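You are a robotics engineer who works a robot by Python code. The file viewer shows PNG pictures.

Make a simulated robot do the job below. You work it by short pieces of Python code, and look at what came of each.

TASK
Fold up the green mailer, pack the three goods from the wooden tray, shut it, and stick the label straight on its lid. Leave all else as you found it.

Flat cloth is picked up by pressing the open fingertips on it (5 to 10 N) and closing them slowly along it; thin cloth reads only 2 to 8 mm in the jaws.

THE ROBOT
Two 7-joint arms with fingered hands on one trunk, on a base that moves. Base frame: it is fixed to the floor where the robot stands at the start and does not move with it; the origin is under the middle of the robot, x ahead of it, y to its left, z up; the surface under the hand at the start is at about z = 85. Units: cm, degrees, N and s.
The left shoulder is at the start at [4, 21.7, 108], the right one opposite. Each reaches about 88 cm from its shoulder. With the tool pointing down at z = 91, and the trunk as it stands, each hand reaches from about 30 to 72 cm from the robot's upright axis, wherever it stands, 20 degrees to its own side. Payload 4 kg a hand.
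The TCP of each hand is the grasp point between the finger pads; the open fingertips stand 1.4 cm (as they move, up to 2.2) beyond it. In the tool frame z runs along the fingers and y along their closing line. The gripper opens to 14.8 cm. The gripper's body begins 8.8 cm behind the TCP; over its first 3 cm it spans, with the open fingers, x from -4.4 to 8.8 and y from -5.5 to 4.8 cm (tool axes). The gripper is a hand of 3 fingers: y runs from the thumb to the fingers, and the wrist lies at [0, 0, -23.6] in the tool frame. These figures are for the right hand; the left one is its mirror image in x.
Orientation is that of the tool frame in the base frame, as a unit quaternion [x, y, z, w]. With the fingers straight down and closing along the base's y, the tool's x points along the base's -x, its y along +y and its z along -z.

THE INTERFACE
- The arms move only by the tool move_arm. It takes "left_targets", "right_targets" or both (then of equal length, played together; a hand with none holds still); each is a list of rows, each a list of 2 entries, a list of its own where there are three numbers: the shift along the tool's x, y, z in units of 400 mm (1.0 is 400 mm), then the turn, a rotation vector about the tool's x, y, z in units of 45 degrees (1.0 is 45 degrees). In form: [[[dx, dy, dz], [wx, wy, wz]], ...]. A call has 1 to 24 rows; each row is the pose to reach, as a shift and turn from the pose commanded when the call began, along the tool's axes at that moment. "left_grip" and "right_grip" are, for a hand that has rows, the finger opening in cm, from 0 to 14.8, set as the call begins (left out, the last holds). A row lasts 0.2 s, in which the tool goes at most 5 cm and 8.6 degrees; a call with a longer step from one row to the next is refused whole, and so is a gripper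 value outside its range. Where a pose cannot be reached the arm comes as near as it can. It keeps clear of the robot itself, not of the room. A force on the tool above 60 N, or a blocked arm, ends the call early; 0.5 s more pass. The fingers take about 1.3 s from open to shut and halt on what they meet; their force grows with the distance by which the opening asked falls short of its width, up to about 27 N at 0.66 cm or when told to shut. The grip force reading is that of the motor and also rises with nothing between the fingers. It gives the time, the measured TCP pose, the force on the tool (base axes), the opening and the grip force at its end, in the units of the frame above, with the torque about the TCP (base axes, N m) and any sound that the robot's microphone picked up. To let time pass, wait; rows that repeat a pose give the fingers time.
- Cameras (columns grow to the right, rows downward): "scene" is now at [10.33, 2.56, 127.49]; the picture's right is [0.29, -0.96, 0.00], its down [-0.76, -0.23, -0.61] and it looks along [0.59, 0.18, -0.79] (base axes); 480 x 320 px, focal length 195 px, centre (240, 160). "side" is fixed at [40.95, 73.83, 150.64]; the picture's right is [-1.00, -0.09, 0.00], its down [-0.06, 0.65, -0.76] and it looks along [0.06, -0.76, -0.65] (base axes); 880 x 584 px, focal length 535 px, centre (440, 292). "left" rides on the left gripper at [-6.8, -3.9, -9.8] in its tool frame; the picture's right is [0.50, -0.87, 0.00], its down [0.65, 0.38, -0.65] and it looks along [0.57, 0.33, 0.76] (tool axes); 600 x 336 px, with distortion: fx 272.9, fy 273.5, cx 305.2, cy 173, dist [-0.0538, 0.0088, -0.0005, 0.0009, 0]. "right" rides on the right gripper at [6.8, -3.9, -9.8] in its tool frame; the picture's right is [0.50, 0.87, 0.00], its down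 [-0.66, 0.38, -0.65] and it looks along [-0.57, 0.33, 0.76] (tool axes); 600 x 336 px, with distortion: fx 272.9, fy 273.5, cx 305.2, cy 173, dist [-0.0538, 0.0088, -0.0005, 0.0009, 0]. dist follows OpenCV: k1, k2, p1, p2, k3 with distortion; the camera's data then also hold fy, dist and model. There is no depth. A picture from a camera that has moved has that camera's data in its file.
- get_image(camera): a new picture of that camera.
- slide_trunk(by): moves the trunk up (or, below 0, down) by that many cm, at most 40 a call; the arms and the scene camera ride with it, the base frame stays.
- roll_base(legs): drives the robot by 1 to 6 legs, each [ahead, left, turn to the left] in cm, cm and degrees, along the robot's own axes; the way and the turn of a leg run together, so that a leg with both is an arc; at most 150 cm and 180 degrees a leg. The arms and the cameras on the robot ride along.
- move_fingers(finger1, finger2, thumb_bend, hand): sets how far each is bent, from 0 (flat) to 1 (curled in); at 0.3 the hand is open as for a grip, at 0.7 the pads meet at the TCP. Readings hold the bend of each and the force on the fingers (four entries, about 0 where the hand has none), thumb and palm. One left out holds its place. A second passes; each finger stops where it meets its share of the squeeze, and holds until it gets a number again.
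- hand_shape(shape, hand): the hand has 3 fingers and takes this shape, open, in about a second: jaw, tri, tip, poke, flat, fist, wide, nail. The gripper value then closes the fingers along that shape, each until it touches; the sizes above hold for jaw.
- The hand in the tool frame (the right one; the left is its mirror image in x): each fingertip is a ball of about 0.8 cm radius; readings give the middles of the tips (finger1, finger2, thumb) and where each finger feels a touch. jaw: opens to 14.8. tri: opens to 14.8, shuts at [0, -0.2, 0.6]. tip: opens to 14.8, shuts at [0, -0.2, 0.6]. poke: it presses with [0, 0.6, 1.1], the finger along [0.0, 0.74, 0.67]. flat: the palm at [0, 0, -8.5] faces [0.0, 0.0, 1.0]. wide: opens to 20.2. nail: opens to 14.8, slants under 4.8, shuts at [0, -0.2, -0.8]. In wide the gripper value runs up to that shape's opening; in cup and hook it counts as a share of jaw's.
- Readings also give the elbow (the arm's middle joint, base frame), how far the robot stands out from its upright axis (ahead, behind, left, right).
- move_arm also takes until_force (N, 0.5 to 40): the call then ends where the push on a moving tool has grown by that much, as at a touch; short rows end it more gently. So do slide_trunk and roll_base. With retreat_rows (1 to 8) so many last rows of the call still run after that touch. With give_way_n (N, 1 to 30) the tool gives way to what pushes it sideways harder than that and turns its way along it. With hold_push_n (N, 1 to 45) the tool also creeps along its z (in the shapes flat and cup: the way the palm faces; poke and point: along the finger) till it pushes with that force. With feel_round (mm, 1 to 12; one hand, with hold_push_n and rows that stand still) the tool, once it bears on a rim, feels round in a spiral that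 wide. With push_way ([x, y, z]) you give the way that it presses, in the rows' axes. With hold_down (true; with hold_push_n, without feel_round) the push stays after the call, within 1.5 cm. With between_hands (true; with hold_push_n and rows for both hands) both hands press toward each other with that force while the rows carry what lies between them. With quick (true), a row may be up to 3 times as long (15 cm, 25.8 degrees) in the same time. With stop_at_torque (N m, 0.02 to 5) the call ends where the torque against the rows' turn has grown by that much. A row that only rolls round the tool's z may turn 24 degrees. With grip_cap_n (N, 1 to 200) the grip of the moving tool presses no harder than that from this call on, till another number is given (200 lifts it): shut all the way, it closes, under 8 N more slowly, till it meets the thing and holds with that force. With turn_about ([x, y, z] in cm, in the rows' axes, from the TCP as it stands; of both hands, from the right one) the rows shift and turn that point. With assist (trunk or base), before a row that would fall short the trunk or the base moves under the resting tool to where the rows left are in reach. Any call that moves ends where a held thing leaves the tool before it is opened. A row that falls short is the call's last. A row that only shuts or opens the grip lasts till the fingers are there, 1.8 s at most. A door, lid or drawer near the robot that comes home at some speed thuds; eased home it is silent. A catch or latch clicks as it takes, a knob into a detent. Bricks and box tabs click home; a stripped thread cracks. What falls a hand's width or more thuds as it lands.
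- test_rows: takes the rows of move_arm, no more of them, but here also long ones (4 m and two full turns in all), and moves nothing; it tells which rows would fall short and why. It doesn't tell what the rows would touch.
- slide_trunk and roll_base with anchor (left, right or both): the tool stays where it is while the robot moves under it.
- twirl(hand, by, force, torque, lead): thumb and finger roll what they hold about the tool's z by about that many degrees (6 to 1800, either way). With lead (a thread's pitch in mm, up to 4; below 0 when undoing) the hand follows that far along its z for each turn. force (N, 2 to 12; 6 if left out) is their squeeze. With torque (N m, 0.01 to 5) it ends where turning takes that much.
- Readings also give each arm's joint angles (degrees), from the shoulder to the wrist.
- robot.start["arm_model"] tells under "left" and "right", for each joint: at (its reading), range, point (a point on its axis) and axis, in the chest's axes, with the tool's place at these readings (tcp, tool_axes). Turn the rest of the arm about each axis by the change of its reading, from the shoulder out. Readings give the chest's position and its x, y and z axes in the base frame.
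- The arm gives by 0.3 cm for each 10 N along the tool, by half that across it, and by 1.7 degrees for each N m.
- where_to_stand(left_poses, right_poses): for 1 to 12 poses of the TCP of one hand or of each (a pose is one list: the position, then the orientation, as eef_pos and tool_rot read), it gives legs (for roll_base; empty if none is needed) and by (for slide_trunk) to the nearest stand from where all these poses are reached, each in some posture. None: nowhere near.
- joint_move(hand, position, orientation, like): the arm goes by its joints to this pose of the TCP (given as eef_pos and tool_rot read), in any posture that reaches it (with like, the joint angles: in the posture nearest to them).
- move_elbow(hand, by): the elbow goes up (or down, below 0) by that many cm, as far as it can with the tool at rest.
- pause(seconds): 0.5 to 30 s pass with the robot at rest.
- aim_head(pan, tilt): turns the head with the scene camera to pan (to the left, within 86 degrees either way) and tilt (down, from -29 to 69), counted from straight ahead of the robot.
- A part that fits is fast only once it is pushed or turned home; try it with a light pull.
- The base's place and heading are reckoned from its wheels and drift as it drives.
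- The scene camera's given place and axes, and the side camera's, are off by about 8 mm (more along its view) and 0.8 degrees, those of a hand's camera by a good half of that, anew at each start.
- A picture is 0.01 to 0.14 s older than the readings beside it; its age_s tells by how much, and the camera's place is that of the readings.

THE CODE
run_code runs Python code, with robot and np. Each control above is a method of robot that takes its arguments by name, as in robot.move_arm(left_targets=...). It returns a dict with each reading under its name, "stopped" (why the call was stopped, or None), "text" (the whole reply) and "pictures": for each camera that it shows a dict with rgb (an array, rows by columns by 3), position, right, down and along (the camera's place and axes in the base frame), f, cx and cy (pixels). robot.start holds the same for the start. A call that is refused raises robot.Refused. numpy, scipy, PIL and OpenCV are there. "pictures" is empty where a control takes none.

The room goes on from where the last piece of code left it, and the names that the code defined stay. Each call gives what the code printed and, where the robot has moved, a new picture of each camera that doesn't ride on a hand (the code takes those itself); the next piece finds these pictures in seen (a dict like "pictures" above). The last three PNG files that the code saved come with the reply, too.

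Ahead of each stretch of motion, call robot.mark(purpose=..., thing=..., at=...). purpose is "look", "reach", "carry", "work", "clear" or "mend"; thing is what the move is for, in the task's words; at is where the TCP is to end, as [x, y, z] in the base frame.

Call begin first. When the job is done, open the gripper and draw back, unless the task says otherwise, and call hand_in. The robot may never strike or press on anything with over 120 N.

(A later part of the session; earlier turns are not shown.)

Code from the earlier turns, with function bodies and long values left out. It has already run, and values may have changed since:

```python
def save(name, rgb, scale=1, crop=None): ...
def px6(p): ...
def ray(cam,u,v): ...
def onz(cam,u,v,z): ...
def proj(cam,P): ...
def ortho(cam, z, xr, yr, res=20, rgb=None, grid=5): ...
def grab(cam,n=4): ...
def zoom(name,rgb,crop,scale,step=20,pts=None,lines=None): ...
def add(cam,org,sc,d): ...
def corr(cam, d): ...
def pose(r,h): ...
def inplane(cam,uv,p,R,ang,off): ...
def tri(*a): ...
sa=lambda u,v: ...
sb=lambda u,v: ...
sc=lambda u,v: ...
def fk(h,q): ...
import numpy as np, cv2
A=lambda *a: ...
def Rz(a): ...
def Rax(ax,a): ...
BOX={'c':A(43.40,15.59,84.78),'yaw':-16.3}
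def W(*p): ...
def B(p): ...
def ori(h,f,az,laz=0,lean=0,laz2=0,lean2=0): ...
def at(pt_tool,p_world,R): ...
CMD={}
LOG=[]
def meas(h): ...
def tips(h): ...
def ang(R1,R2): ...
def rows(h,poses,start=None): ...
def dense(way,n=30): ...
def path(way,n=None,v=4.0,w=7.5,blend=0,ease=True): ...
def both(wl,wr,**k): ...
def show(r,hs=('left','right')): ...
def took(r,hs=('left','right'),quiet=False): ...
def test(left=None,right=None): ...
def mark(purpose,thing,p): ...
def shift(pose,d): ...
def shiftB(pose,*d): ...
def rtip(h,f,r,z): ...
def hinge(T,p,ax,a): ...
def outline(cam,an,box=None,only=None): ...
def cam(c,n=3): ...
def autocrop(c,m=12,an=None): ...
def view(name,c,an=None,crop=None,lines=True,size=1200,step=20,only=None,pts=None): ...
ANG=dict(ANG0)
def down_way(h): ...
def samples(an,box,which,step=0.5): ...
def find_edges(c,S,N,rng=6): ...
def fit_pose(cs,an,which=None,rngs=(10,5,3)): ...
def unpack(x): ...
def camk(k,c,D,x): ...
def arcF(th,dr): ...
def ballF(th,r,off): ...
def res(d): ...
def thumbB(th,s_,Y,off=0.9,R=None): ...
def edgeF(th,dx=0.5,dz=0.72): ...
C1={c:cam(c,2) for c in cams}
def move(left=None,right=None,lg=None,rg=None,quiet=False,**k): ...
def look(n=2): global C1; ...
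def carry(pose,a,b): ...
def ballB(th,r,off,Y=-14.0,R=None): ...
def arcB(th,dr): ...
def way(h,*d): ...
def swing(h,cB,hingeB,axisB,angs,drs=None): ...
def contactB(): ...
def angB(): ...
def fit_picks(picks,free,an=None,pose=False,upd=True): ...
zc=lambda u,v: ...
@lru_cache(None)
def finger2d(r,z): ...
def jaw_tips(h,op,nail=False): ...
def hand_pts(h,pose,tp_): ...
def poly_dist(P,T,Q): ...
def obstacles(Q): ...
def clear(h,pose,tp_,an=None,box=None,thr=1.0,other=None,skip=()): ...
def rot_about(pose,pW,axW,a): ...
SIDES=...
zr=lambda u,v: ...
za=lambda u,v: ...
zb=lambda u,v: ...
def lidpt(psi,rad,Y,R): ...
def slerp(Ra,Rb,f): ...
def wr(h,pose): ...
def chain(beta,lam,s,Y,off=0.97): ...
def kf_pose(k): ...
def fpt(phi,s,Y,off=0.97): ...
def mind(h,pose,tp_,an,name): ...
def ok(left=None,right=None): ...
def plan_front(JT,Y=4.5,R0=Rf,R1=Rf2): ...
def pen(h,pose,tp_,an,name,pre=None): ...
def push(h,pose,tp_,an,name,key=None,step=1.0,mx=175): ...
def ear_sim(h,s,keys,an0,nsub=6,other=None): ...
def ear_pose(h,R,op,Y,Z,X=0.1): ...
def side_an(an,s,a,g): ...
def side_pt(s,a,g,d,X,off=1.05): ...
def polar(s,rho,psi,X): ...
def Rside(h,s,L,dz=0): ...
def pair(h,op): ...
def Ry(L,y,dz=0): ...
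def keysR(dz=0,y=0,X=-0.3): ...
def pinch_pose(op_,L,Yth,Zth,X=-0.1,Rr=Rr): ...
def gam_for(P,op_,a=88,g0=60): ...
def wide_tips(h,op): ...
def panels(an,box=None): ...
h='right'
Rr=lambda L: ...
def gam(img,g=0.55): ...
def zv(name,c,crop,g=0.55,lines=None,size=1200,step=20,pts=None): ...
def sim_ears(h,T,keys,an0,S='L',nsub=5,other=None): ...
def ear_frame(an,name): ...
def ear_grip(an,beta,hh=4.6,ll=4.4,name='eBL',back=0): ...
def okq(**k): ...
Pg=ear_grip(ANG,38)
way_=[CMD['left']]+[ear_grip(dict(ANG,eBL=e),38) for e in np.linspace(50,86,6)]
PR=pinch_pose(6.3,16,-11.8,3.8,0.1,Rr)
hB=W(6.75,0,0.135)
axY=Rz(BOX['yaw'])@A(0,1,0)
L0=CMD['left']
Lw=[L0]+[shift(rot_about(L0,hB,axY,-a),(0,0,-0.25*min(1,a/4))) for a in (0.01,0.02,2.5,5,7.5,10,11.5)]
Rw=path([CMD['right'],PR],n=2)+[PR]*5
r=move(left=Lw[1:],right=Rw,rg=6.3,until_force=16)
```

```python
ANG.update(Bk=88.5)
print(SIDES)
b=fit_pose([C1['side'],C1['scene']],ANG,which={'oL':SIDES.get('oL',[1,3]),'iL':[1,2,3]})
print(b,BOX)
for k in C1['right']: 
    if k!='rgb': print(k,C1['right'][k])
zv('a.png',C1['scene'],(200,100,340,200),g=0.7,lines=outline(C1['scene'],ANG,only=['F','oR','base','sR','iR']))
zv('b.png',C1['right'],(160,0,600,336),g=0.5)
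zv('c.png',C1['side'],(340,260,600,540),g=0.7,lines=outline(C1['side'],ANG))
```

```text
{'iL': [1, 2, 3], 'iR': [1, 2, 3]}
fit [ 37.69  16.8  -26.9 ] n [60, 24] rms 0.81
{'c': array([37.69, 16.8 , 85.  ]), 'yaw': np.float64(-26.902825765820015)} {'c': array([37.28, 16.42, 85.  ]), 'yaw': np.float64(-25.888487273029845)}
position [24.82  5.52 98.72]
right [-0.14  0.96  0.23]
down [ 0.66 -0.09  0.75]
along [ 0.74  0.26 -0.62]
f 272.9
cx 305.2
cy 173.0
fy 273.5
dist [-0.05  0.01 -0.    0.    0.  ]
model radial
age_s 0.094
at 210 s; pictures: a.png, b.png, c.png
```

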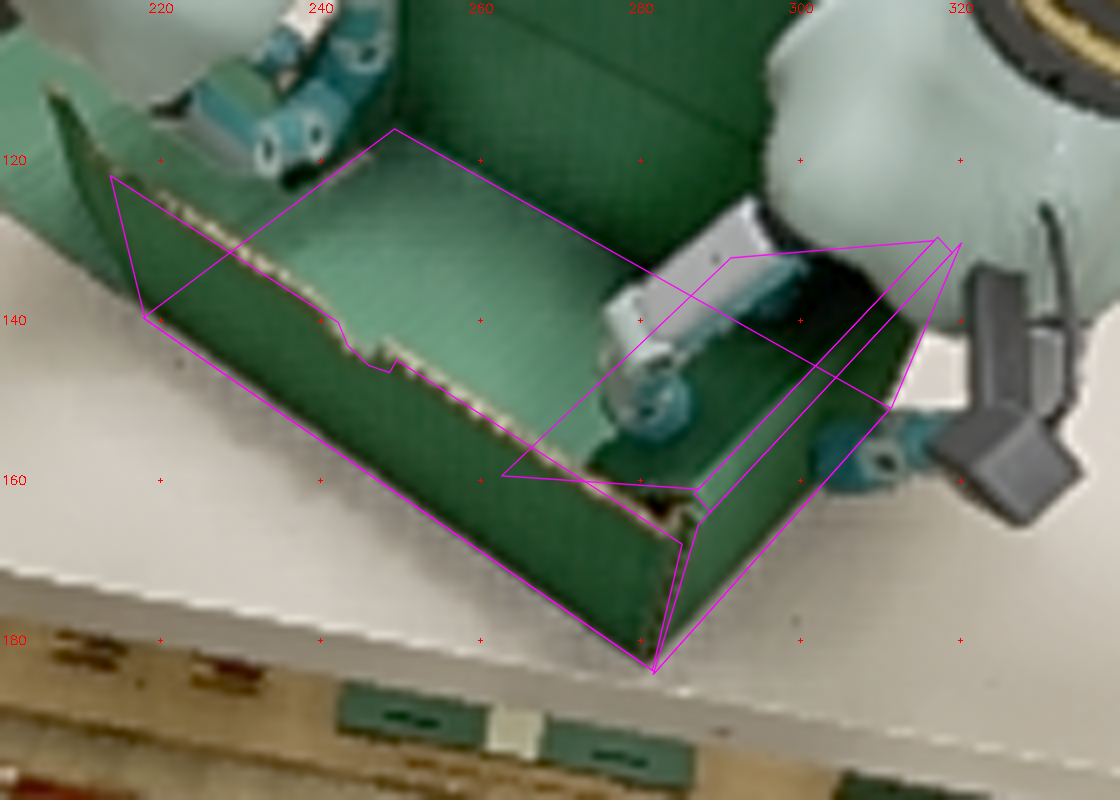

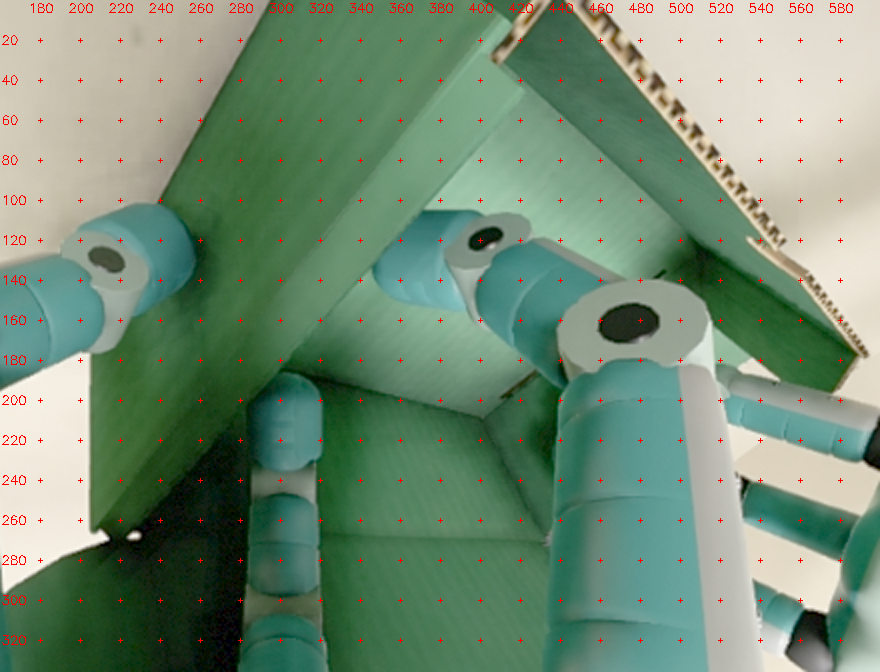

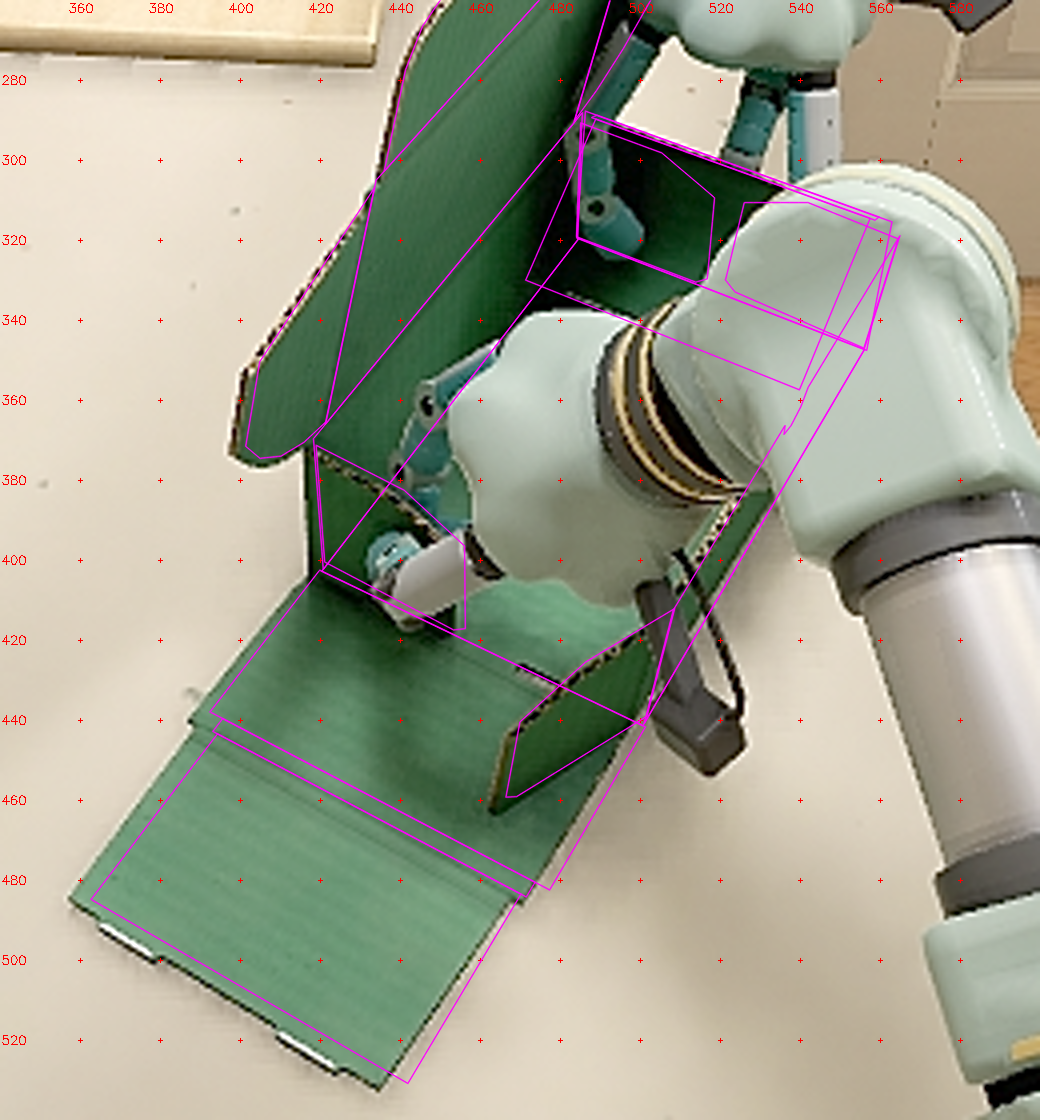

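```python
BOX.update(b)
print(B(tips('right')).round(2))
Rr2=lambda L: ori('right',2,-90+3,-90,L,180,5*(1-L/16))
K=[]
for op,L,Y,Z in [(3.8,8,-11.75,3.3),(2.2,1,-11.75,2.7)]:
    P=pinch_pose(op,L,Y,Z,0.0,Rr2); T_=wide_tips(h,op); K.append(P)
    print(op,L,'tcp',B(P[0]).round(2),'tips',[B(P[0]+P[1]@t).round(2).tolist() for t in T_],gam_for(P,op,90,100),ok(right=[P]))
    print('    ',clear('right',P,T_,side_an(ANG,-1,90,gam_for(P,op,90,100)[0]),thr=1.2,skip=('iR','oR','eFR','eBR')))
    for op2 in (4.7,0.9): print('   if op',op2,[B(P[0]+P[1]@t).round(2).tolist() for t in wide_tips(h,op2)])
```

```text
[[ -2.59  -7.31   5.55]
 [  2.62  -7.09   5.46]
 [  0.24 -11.68   4.16]]
3.8 8 tcp [ 0.05 -9.16  4.26] tips [[-2.33, -7.87, 3.73], [2.33, -7.62, 3.97], [0.24, -11.75, 3.3]] (np.float64(163.0), 4.4) OK
     wrist/tuck 0.0 palm/dR 1.1 f1_mid/lid 1.2
   if op 4.7 [[-2.73, -7.66, 3.75], [2.71, -7.38, 4.02], [0.26, -12.2, 3.24]]
   if op 0.9 [[-1.04, -8.52, 3.7], [1.12, -8.41, 3.81], [0.15, -10.32, 3.5]]
2.2 1 tcp [ 0.   -9.86  3.32] tips [[-1.64, -8.99, 2.6], [1.64, -8.82, 2.87], [0.15, -11.75, 2.7]] (np.float64(179.0), 5.0) OK
     wrist/tuck -0.4
   if op 4.7 [[-2.75, -8.42, 2.52], [2.68, -8.14, 2.97], [0.22, -13.0, 2.68]]
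   if op 0.9 [[-1.06, -9.29, 2.64], [1.09, -9.17, 2.82], [0.12, -11.1, 2.71]]
at 210 s; pictures: scene, side
```

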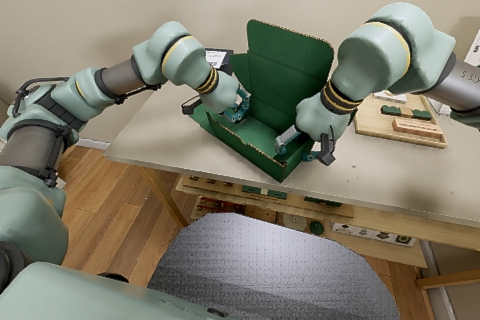

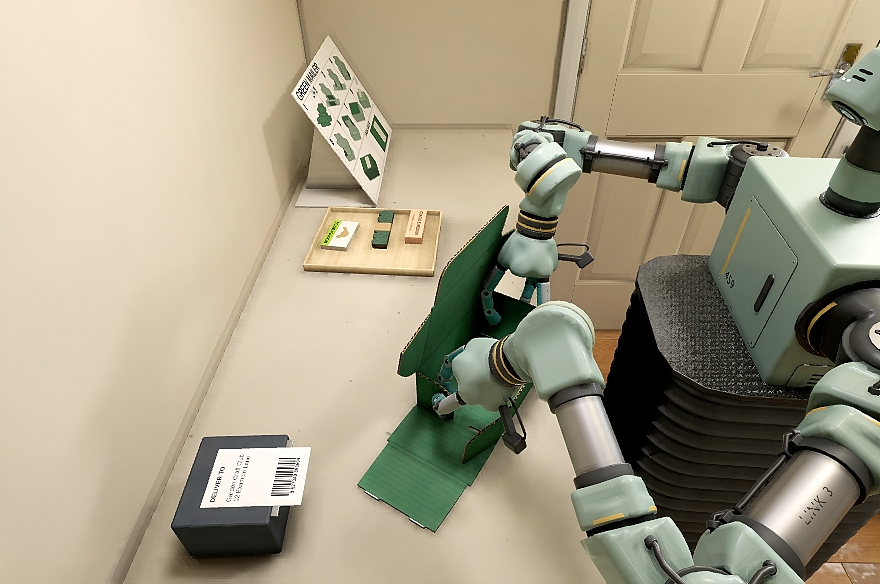

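```python
mark('work','green mailer: right inner wall',K[1][0])
r=move(right=path([CMD['right'],K[0]],n=3),rg=3.6,until_force=12)
if not r['stopped'] and r['right_gripper_force']<12:
    r=move(right=path([CMD['right'],K[1]],n=3),rg=2.0,until_force=12)
show(r,('left',))
look(2); zv('b.png',C1['right'],(100,0,600,336),g=0.5); zv('a.png',C1['scene'],(200,100,340,200),g=0.7); zv('c.png',C1['left'],(0,160,260,336),g=0.5)
```

```text
t 211.1 stopped: None
  right tcpB [ 0.19 -9.42  4.53] F_B [0.4  0.76 1.3 ] open 3.06 gf 2.4 ff [1.4, 0.3, 0.1, 0.1, 1.5, 0.1] q [91.0, 18.8, -77.8, 112.8, -130.3, 117.7, 168.0]
     tipsB [[-1.52, -8.37, 4.17], [1.53, -8.51, 4.54], [0.4, -11.24, 3.86]]
  + left_touch : [None, None, [-0.03, -0.6, 0.57]]
  + right_touch : [[1.72, 0.33, 0.38], [-1.36, 0.04, 0.32], [-0.04, -1.36, 0.48]]
  + right joints allow a turn about the tool's z of : [30.0, -350.0]
   right err [ 0.14 -0.26  0.27] 0.4 elbow [29.38, -21.54, 107.72]
t 213.1 stopped: stopped in row 3 (right hand): the force on the tool changed by as much as was asked; the commanded pose now lies on the row's line, as far along as the tool got
  right tcpB [ 0.09 -9.88  4.1 ] F_B [-0.05  1.21  3.1 ] open 2.09 gf 12.0 ff [6.3, 6.0, 0.0, 0.1, 9.4, 0.1] q [94.3, 15.4, -82.6, 109.9, -130.2, 121.6, 166.6]
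     tipsB [[-0.7, -9.29, 3.9], [0.78, -9.35, 3.99], [0.16, -11.33, 3.7]]
  + left_touch : [None, None, [-0.07, -0.52, 0.54]]
  + right_touch : [[0.58, 0.1, 0.1], [-0.57, 0.12, 0.11], [0.06, -0.93, 0.46]]
  + right joints allow a turn about the tool's z of : [30.0, -350.0]
  + stopped in row 3 (right hand) : the force on the tool changed by as much as was asked; the commanded pose now lies on the row's line, as far along as the tool got
   right err [ 0.09 -0.02  0.78] 0.5 elbow [30.35, -19.44, 109.03]
t 213.1 stopped: stopped in row 3 (right hand): the force on the tool changed by as much as was asked; the commanded pose now lies on the row's line, as far along as the tool got
  left tcpB [ 1.72 10.03  5.29] F_B [-0.73  1.65  2.2 ] open 0.24 gf 13.6 ff [0.0, 0.1, 0.0, 0.1, 14.6, 0.1] q [74.0, 47.8, -61.9, 122.7, -144.4, 97.2, 100.7]
     tipsB [[1.45, 9.66, 4.54], [2.52, 9.71, 5.15], [2.05, 11.01, 4.88]]
  + left_touch : [None, None, [-0.07, -0.52, 0.54]]
  + right_touch : [[0.58, 0.1, 0.1], [-0.57, 0.12, 0.11], [0.06, -0.93, 0.46]]
  + right joints allow a turn about the tool's z of : [30.0, -350.0]
  + stopped in row 3 (right hand) : the force on the tool changed by as much as was asked; the commanded pose now lies on the row's line, as far along as the tool got
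at 213 s; pictures: scene, side, b.png, a.png, c.png
```

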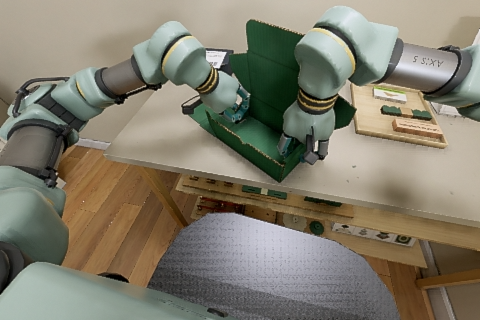

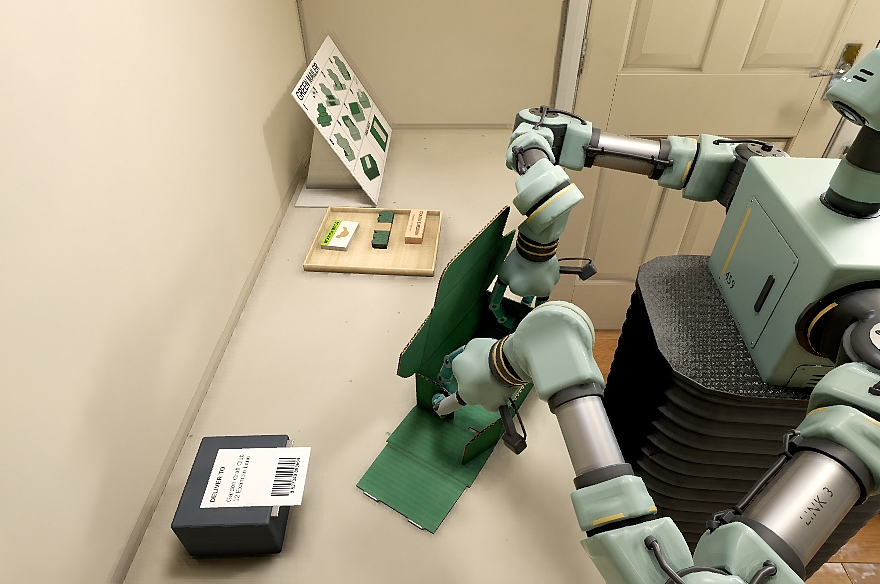

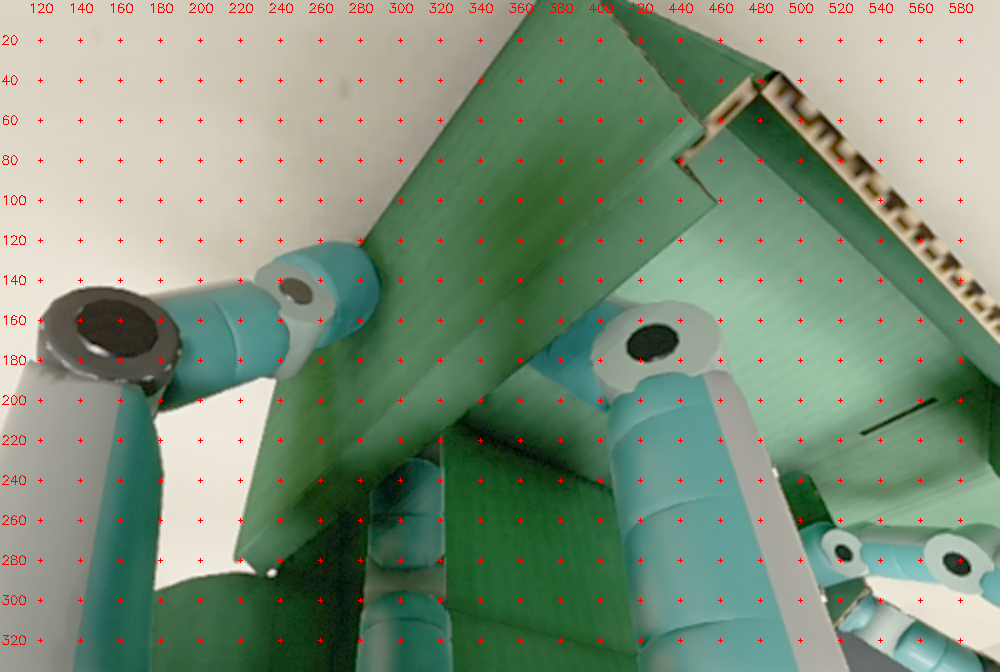

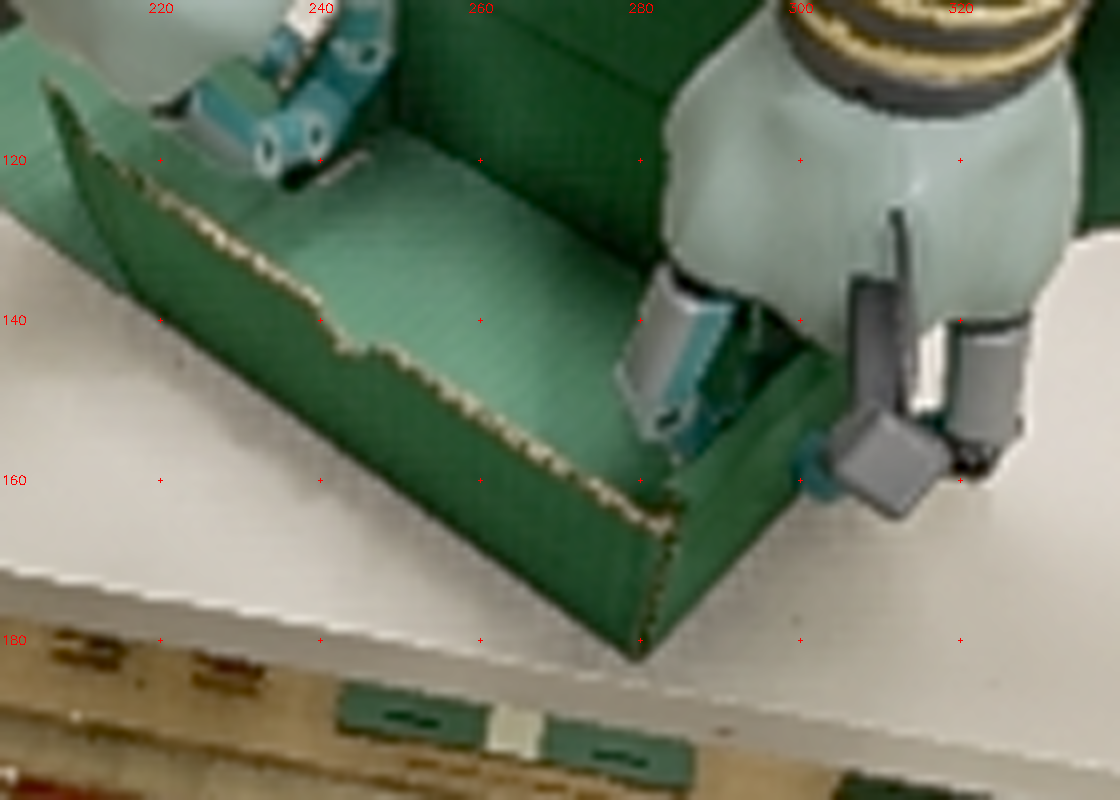

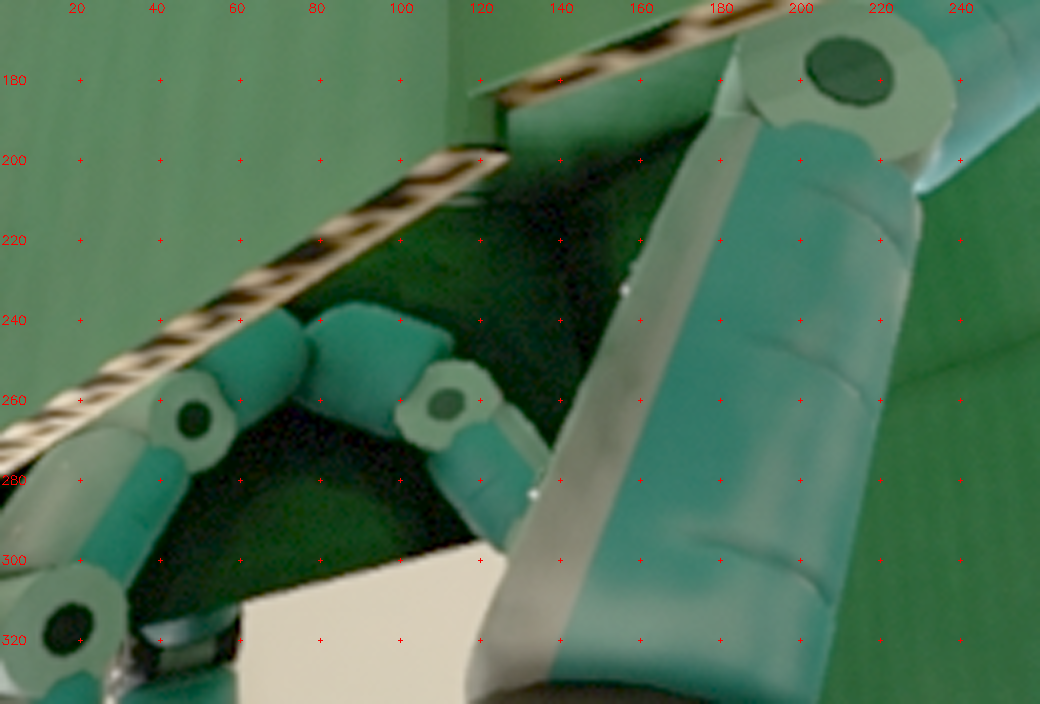

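```python
print([k for l in LOG[-3:] for k in l if 'ound' in k or 'hear' in k])
Pd=shiftB(CMD['right'],0,0.0,-0.7)
mark('work','green mailer: right inner wall tabs',Pd[0])
r=move(right=[CMD['right']]*2+path([CMD['right'],Pd],n=4),rg=0.0,until_force=22)
print(r['text'])
look(2); zv('b.png',C1['right'],(100,0,600,336),g=0.5); zv('a.png',C1['scene'],(200,100,340,200),g=0.7); zv('c.png',C1['left'],(0,160,260,336),g=0.5)
```

```text
[]
t 214.6 stopped: None
  right tcpB [-0.02 -9.69  4.1 ] F_B [ 1.02  0.86 17.  ] open 2.06 gf 26.9 ff [20.5, 22.2, 0.0, 0.0, 30.2, 0.0] q [94.0, 15.5, -82.6, 110.1, -130.6, 121.4, 166.8]
     tipsB [[-0.47, -9.22, 4.02], [0.53, -9.1, 4.07], [0.12, -11.14, 3.82]]
  + left_touch : [None, None, [0.01, -0.49, 0.59]]
  + right_touch : [[0.39, 0.1, 0.24], [-0.42, 0.07, 0.33], [0.02, -0.93, 0.3]]
  + right joints allow a turn about the tool's z of : [30.0, -350.0]
   right err [-0.11  0.19  0.7 ] 0.4 elbow [30.39, -19.32, 108.95]
t: 214.6
left_eef_pos: [43.77, 24.98, 90.3]
left_tool_rot: [0.917, -0.243, 0.305, 0.082]
left_ft_force: [1.0, 0.9, 1.0]
left_moment: [0.03, -0.01, 0.0]
left_opening: 0.24
left_gripper_force: 14.3
left_shape: wide
left_bend: [0.71, 0.71, 0.68]
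left_finger forces: [0.0, 0.1, 0.0, 0.0, 14.6, 0.0]
left_fingertips: [[-0.65, 0.38, 0.45], [0.57, 0.28, 0.6], [-0.02, -1.0, 0.5]]
left_touch: [-, -, [0.01, -0.49, 0.59]]
left_joint angles: [73.9, 47.8, -61.9, 122.6, -144.4, 97.1, 100.6]
left_elbow: [20.07, 56.34, 100.66]
right_eef_pos: [33.29, 8.17, 89.1]
right_tool_rot: [0.208, 0.977, 0.0, 0.048]
right_ft_force: [1.3, 0.3, 17.0]
right_moment: [-0.05, 0.01, 0.0]
right_opening: 2.06
right_gripper_force: 26.9
right_shape: wide
right_bend: [0.72, 0.72, 0.65]
right_finger forces: [20.5, 22.2, 0.0, 0.0, 30.2, 0.0]
right_fingertips: [[0.43, 0.49, 0.05], [-0.57, 0.56, 0.1], [-0.04, -1.46, 0.26]]
right_touch: [[0.39, 0.1, 0.24], [-0.42, 0.07, 0.33], [0.02, -0.93, 0.3]]
right_joint angles: [94.0, 15.5, -82.6, 110.1, -130.6, 121.4, 166.8]
right_elbow: [30.39, -19.32, 108.95]
right joints allow a turn about the tool's z of: [30.0, -350.0]
trunk travel left (down, up): [-23.2, 27.4]
robot x, y, heading: [-9.8, 9.3, -0.1]
stands out: [55.5, 27.6, 54.5, 34.1]
chest position: [-9.18, 9.33, 106.1]
chest axes: [[1.0, -0.0023, -0.0033], [0.0023, 1.0, -0.0012], [0.0033, 0.0012, 1.0]]
head pan, tilt: [16.7, 52.0]
at 215 s; pictures: scene, side, b.png, a.png, c.png
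```

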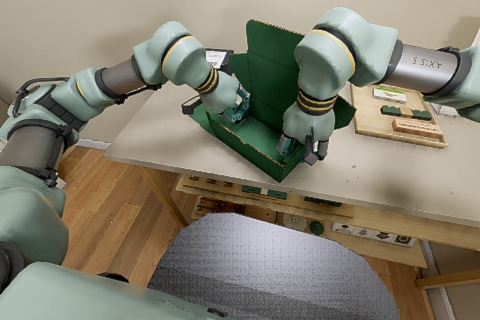

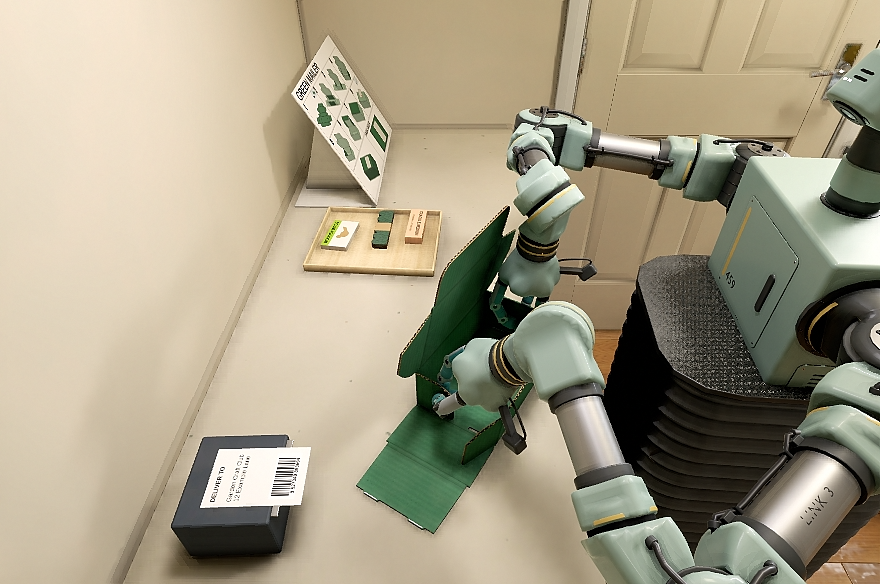

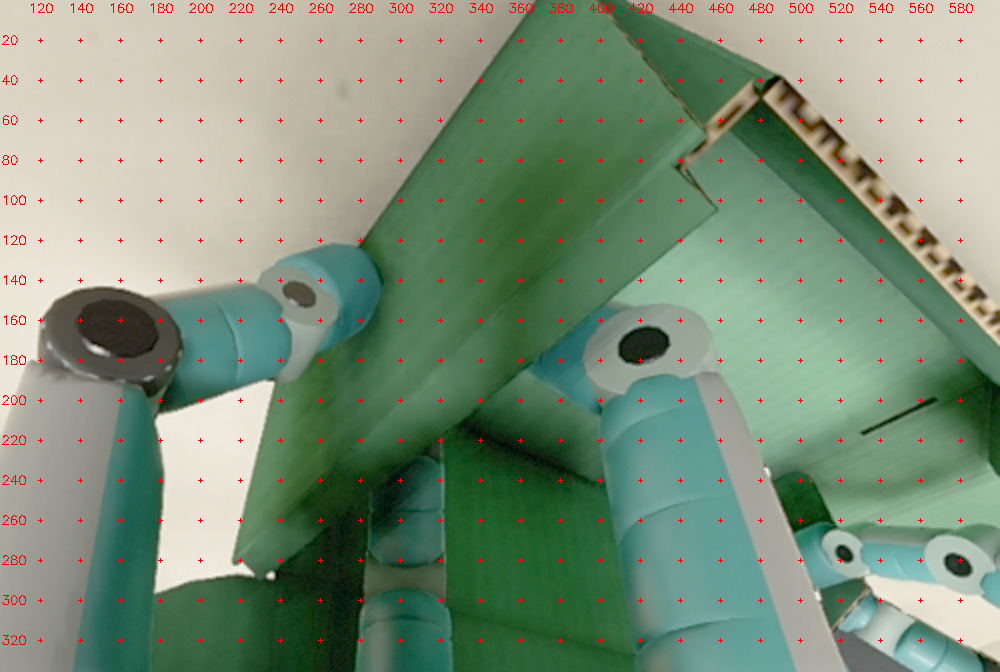

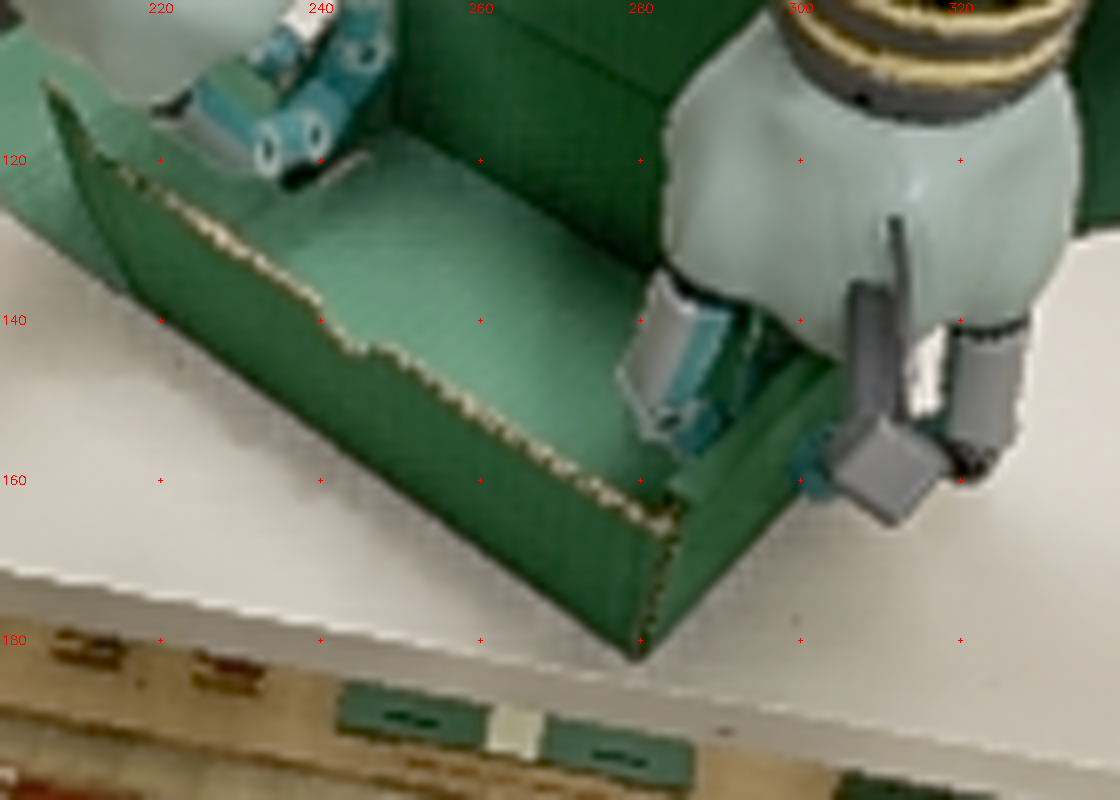

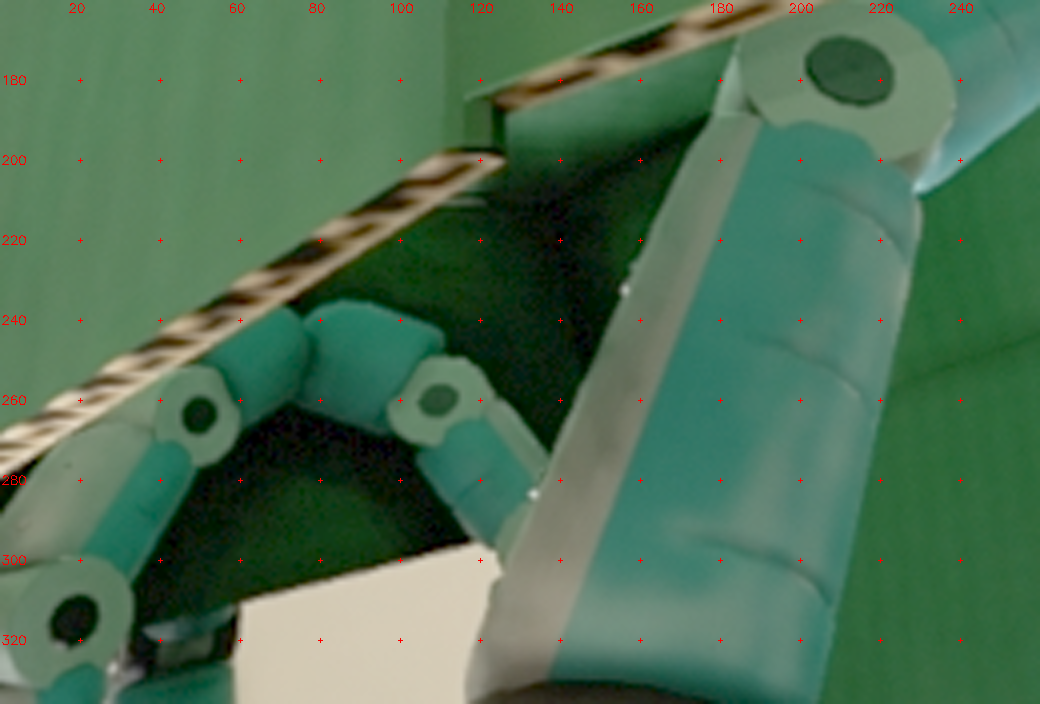

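```python
keys=set()
for l in LOG: keys|=set(l.keys())
print([k for k in keys if k not in robot.start])
print([ (l['t'],ln) for l in LOG for ln in l.get('text','').split('\n') if 'click' in ln.lower() or 'sound' in ln.lower() or 'heard' in ln.lower()])
CR=cam('right',6); CL=cam('left',8)
zv('a.png',CR,(420,10,540,130),g=0.7,step=10)
zv('b.png',CR,(205,245,275,305),g=0.5,step=10)
zv('c.png',CL,(70,180,170,250),g=0.45,step=10)
print(B(CR['position']),B(CL['position']))
```

```text
['right_still pressing with', 'right hand out of reach, approached as far as the arm can', 'stopped in row 5 (right hand)', 'left_touch', 'stopped in row 4 (right hand)', "left joints allow a turn about the tool's z of", 'right_touch', 'stopped in row 7 (right hand)', 'left_still pressing with', 'stopped in row 7 (left hand)', 'stopped in row 3 (right hand)', 'right_mean force', 'stopped in row 4 (left hand)', 'stopped in row 6 (right hand)', 'stopped in row 3 (left hand)', 'stopped in row 2 (right hand)', "right joints allow a turn about the tool's z of", 'left_mean force']
[]
[ -7.55 -14.53  12.95] [-9.9  14.81  9.16]
at 215 s; pictures: a.png, b.png, c.png
```

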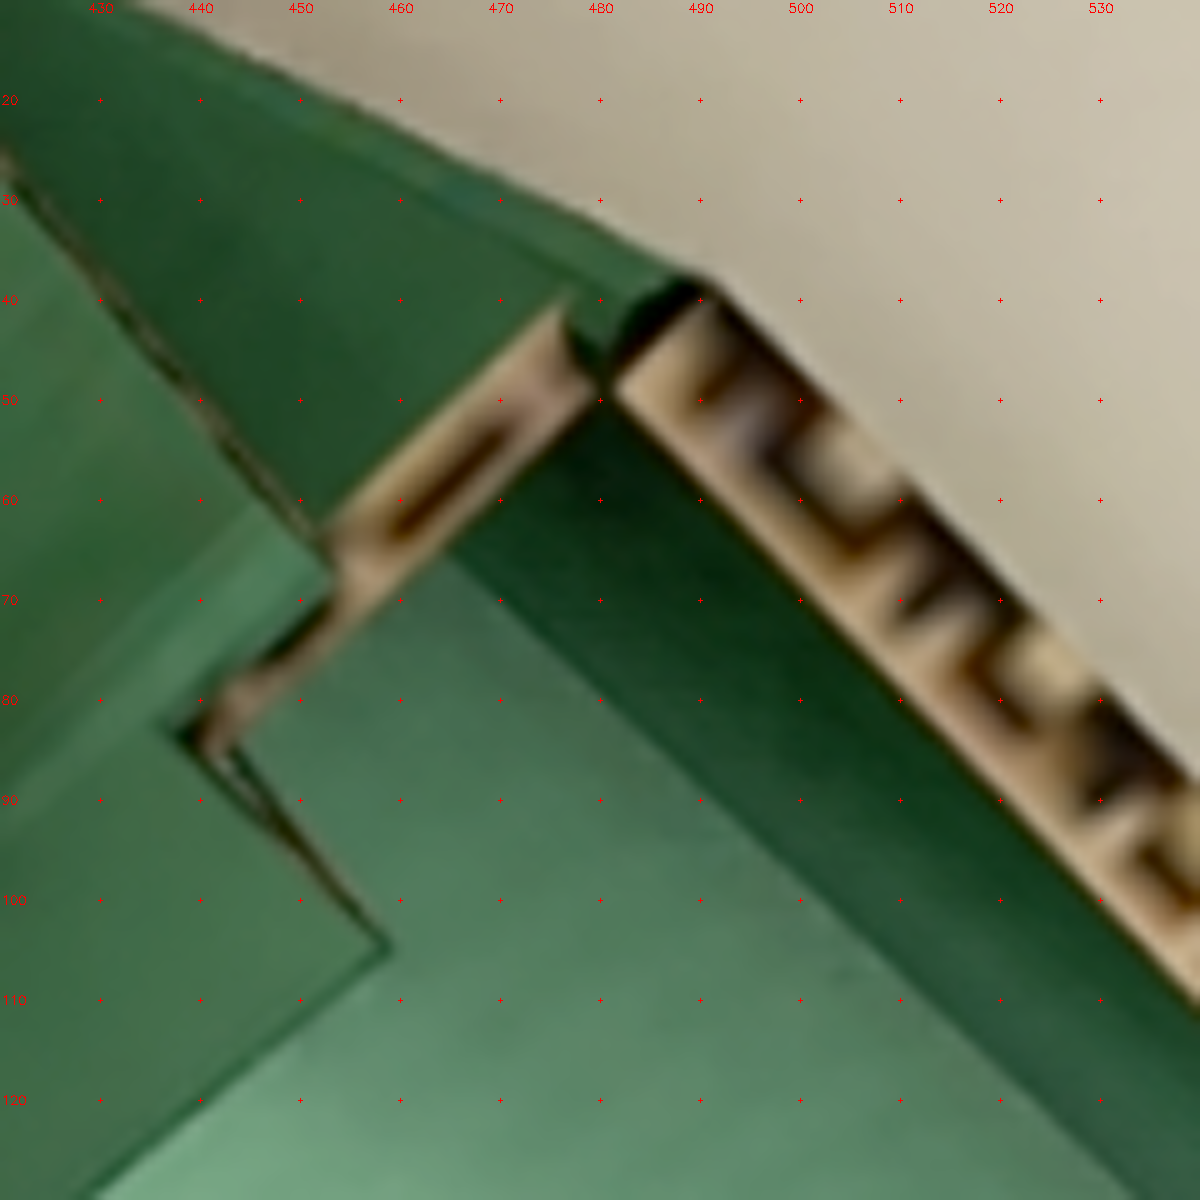

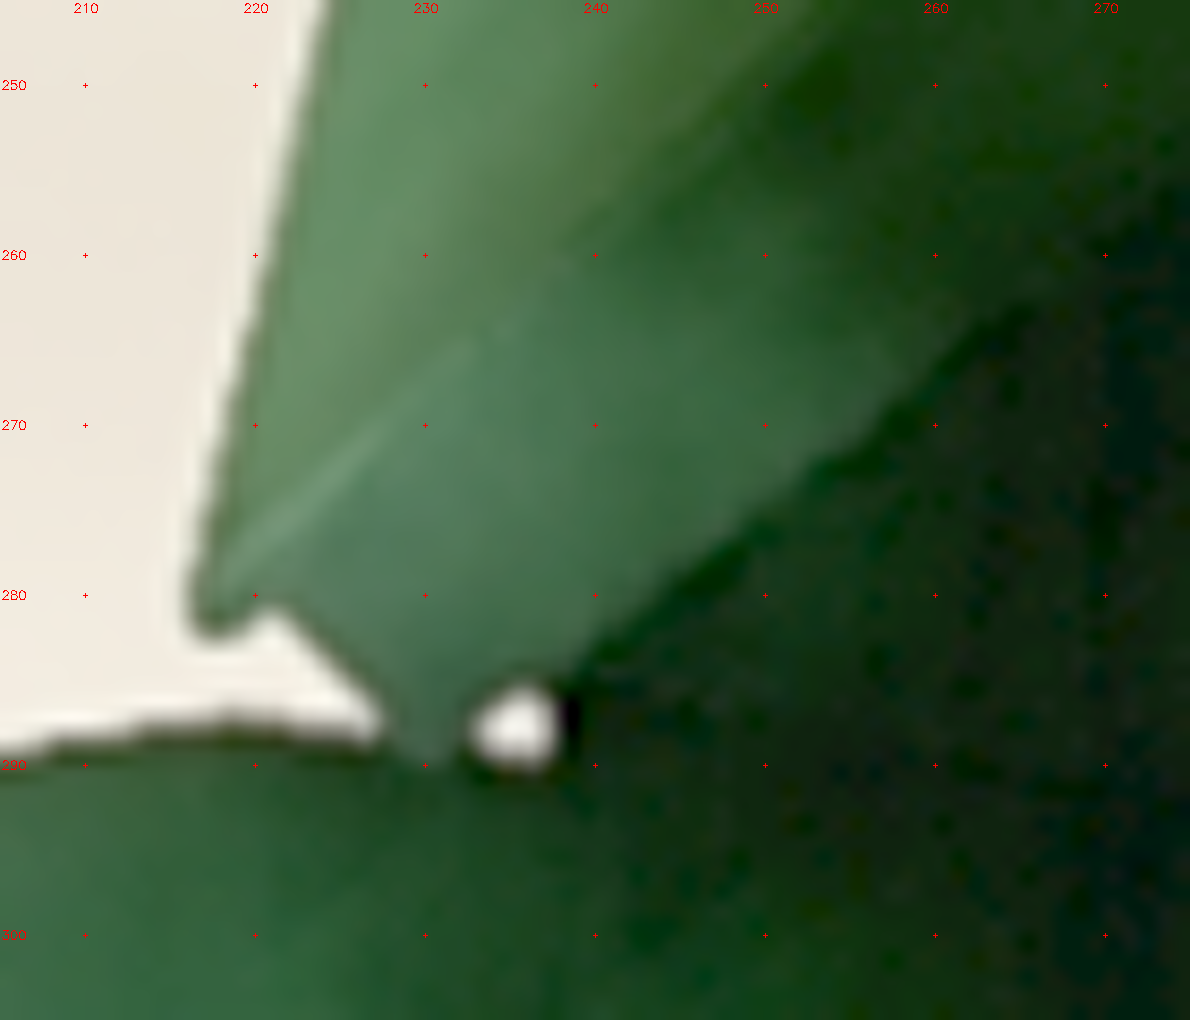

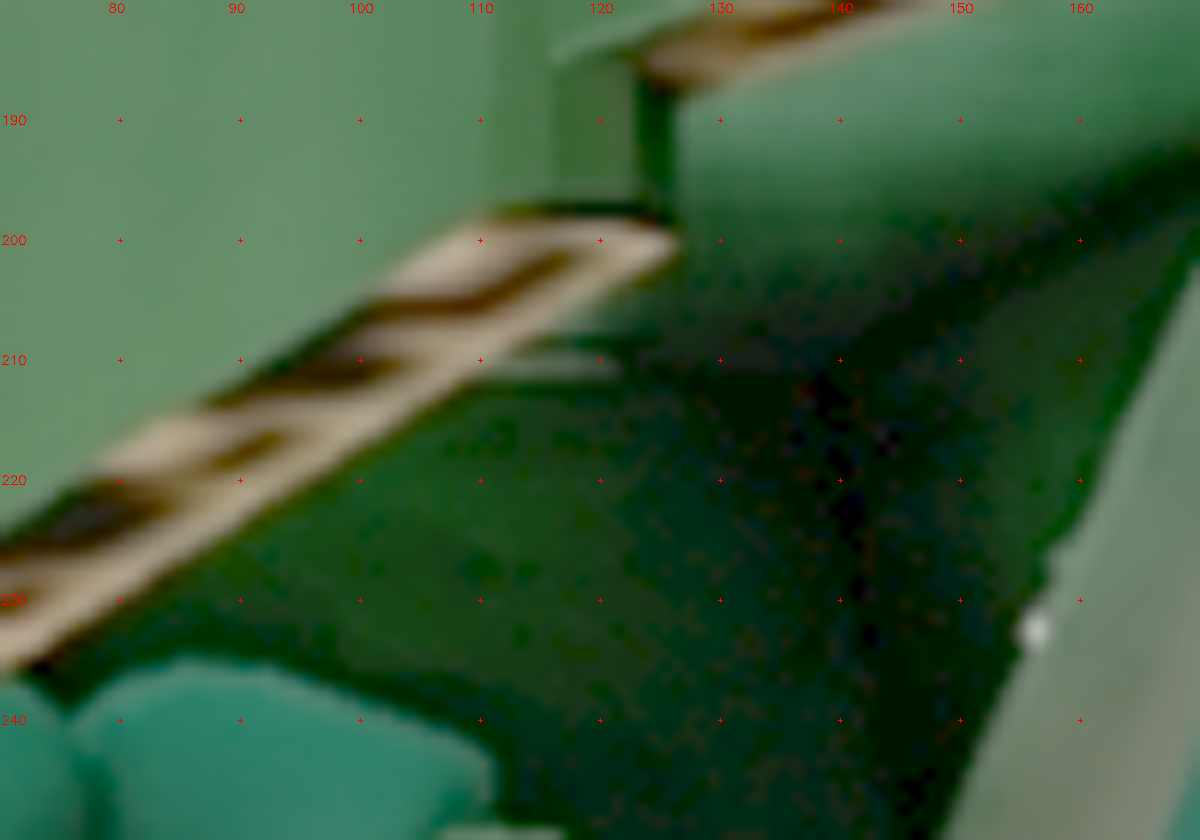

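```python
def onX(c,u,v,X):
    o=B(c['position']); d=B(onz(c,u,v,60.0))-o
    if (B(c['position']+c['along'])-o)@d<0: d=-d
    return o+d*(X-o[0])/d[0]
def onY(c,u,v,Y):
    o=B(c['position']); d=B(onz(c,u,v,60.0))-o
    return o+d*(Y-o[1])/d[1]
for n,uv in dict(ear_in=(480.5,49),ear_out=(476.5,39.5),ear_in2=(443,85),ear_out2=(452,64),fw_in=(481,49),fw_out=(491,38.5),fw_in2=(540,112),fw_out2=(540,89)).items():
    print(n,B(onz(CR,*uv,92.08)).round(2))
for n,uv,X in [('oTopBack',(216.3,280),6.85),('oTopBack2',(218,282.5),6.85),('sStart',(221,281),6.15),('sEnd',(230,290),6.15),('oFrontTop',(453,68),-6.85),('sStartF',(438,83.5),-6.15),('sEndF',(459,105),-6.15)]:
    print(n,onX(CR,*uv,X).round(2))
# two rays families: lines along X
def yz_ray(u,v):
    o=B(CR['position']); d=B(onz(CR,u,v,60.0))-o; return np.degrees(np.arctan2(d[1],-d[2]))
for n,uv in dict(crease1a=(445,61),crease1b=(453,68),sStart=(438,83.5),sEnd=(459,105),sEnd2=(429,130),sEndB=(230,290),sStartB=(221,281),oB=(216.3,280),bottom=(362,3),bottom2=(283,120)).items(): print(n,round(yz_ray(*uv),2))
```

```text
ear_in [ -7.62 -10.32   7.08]
ear_out [ -7.69 -10.57   7.08]
ear_in2 [ -6.63 -10.28   7.08]
ear_out2 [ -7.06 -10.54   7.08]
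fw_in [ -7.63 -10.31   7.08]
fw_out [ -7.87 -10.34   7.08]
fw_in2 [-7.58 -7.63  7.08]
fw_out2 [-7.89 -8.3   7.08]
oTopBack [  6.85 -10.91   7.35]
oTopBack2 [  6.85 -10.79   7.45]
sStart [  6.15 -10.84   7.61]
sEnd [  6.15 -10.29   7.93]
oFrontTop [-6.85 -9.15  5.22]
sStartF [-6.15 -8.56  4.44]
sEndF [-6.15 -7.78  5.05]
crease1a 32.96
crease1b 34.84
sStart 35.05
sEnd 40.53
sEnd2 40.57
sEndB 40.17
sStartB 34.61
oB 32.86
bottom 14.9
bottom2 15.72
at 215 s; pictures: none, as the robot has not moved
```

```python
Pd=shiftB(CMD['right'],0,0.0,-1.2)
r=move(right=path([CMD['right'],Pd],n=8,ease=False),until_force=24)
print([ln for ln in r['text'].split('\n') if not ln.startswith(('left_','right_'))])
CR=cam('right',3); CL=cam('left',4)
zv('a.png',CR,(200,0,560,336),g=0.6)
zv('b.png',CR,(195,245,275,315),g=0.5,step=10)
zv('c.png',CL,(70,180,170,250),g=0.45,step=10)
```

```text
t 216.4 stopped: None
  right tcpB [ 0.11 -9.94  3.79] F_B [ 1.16 -6.93 36.5 ] open 2.19 gf 26.7 ff [0.0, 0.0, 0.0, 0.1, 33.8, 0.0] q [93.7, 15.5, -82.9, 110.1, -131.0, 121.2, 166.9]
     tipsB [[-0.28, -9.36, 3.79], [0.71, -9.32, 3.71], [0.12, -11.26, 3.56]]
  + left_touch : [None, None, [0.03, -0.56, 0.65]]
  + right_touch : [None, None, [0.0, -0.83, 0.24]]
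  + right joints allow a turn about the tool's z of : [30.0, -350.0]
   right err [ 0.02 -0.06  1.59] 0.5 elbow [30.08, -19.38, 108.77]
['t: 216.4', "right joints allow a turn about the tool's z of: [30.0, -350.0]", 'trunk travel left (down, up): [-23.2, 27.4]', 'robot x, y, heading: [-9.8, 9.3, -0.1]', 'stands out: [55.4, 27.6, 54.4, 34.2]', 'chest position: [-9.47, 9.34, 106.15]', 'chest axes: [[1.0, -0.0025, -0.0015], [0.0025, 1.0, -0.0004], [0.0015, 0.0004, 1.0]]', 'head pan, tilt: [16.7, 52.0]']
at 216 s; pictures: scene, side, a.png, b.png, c.png
```

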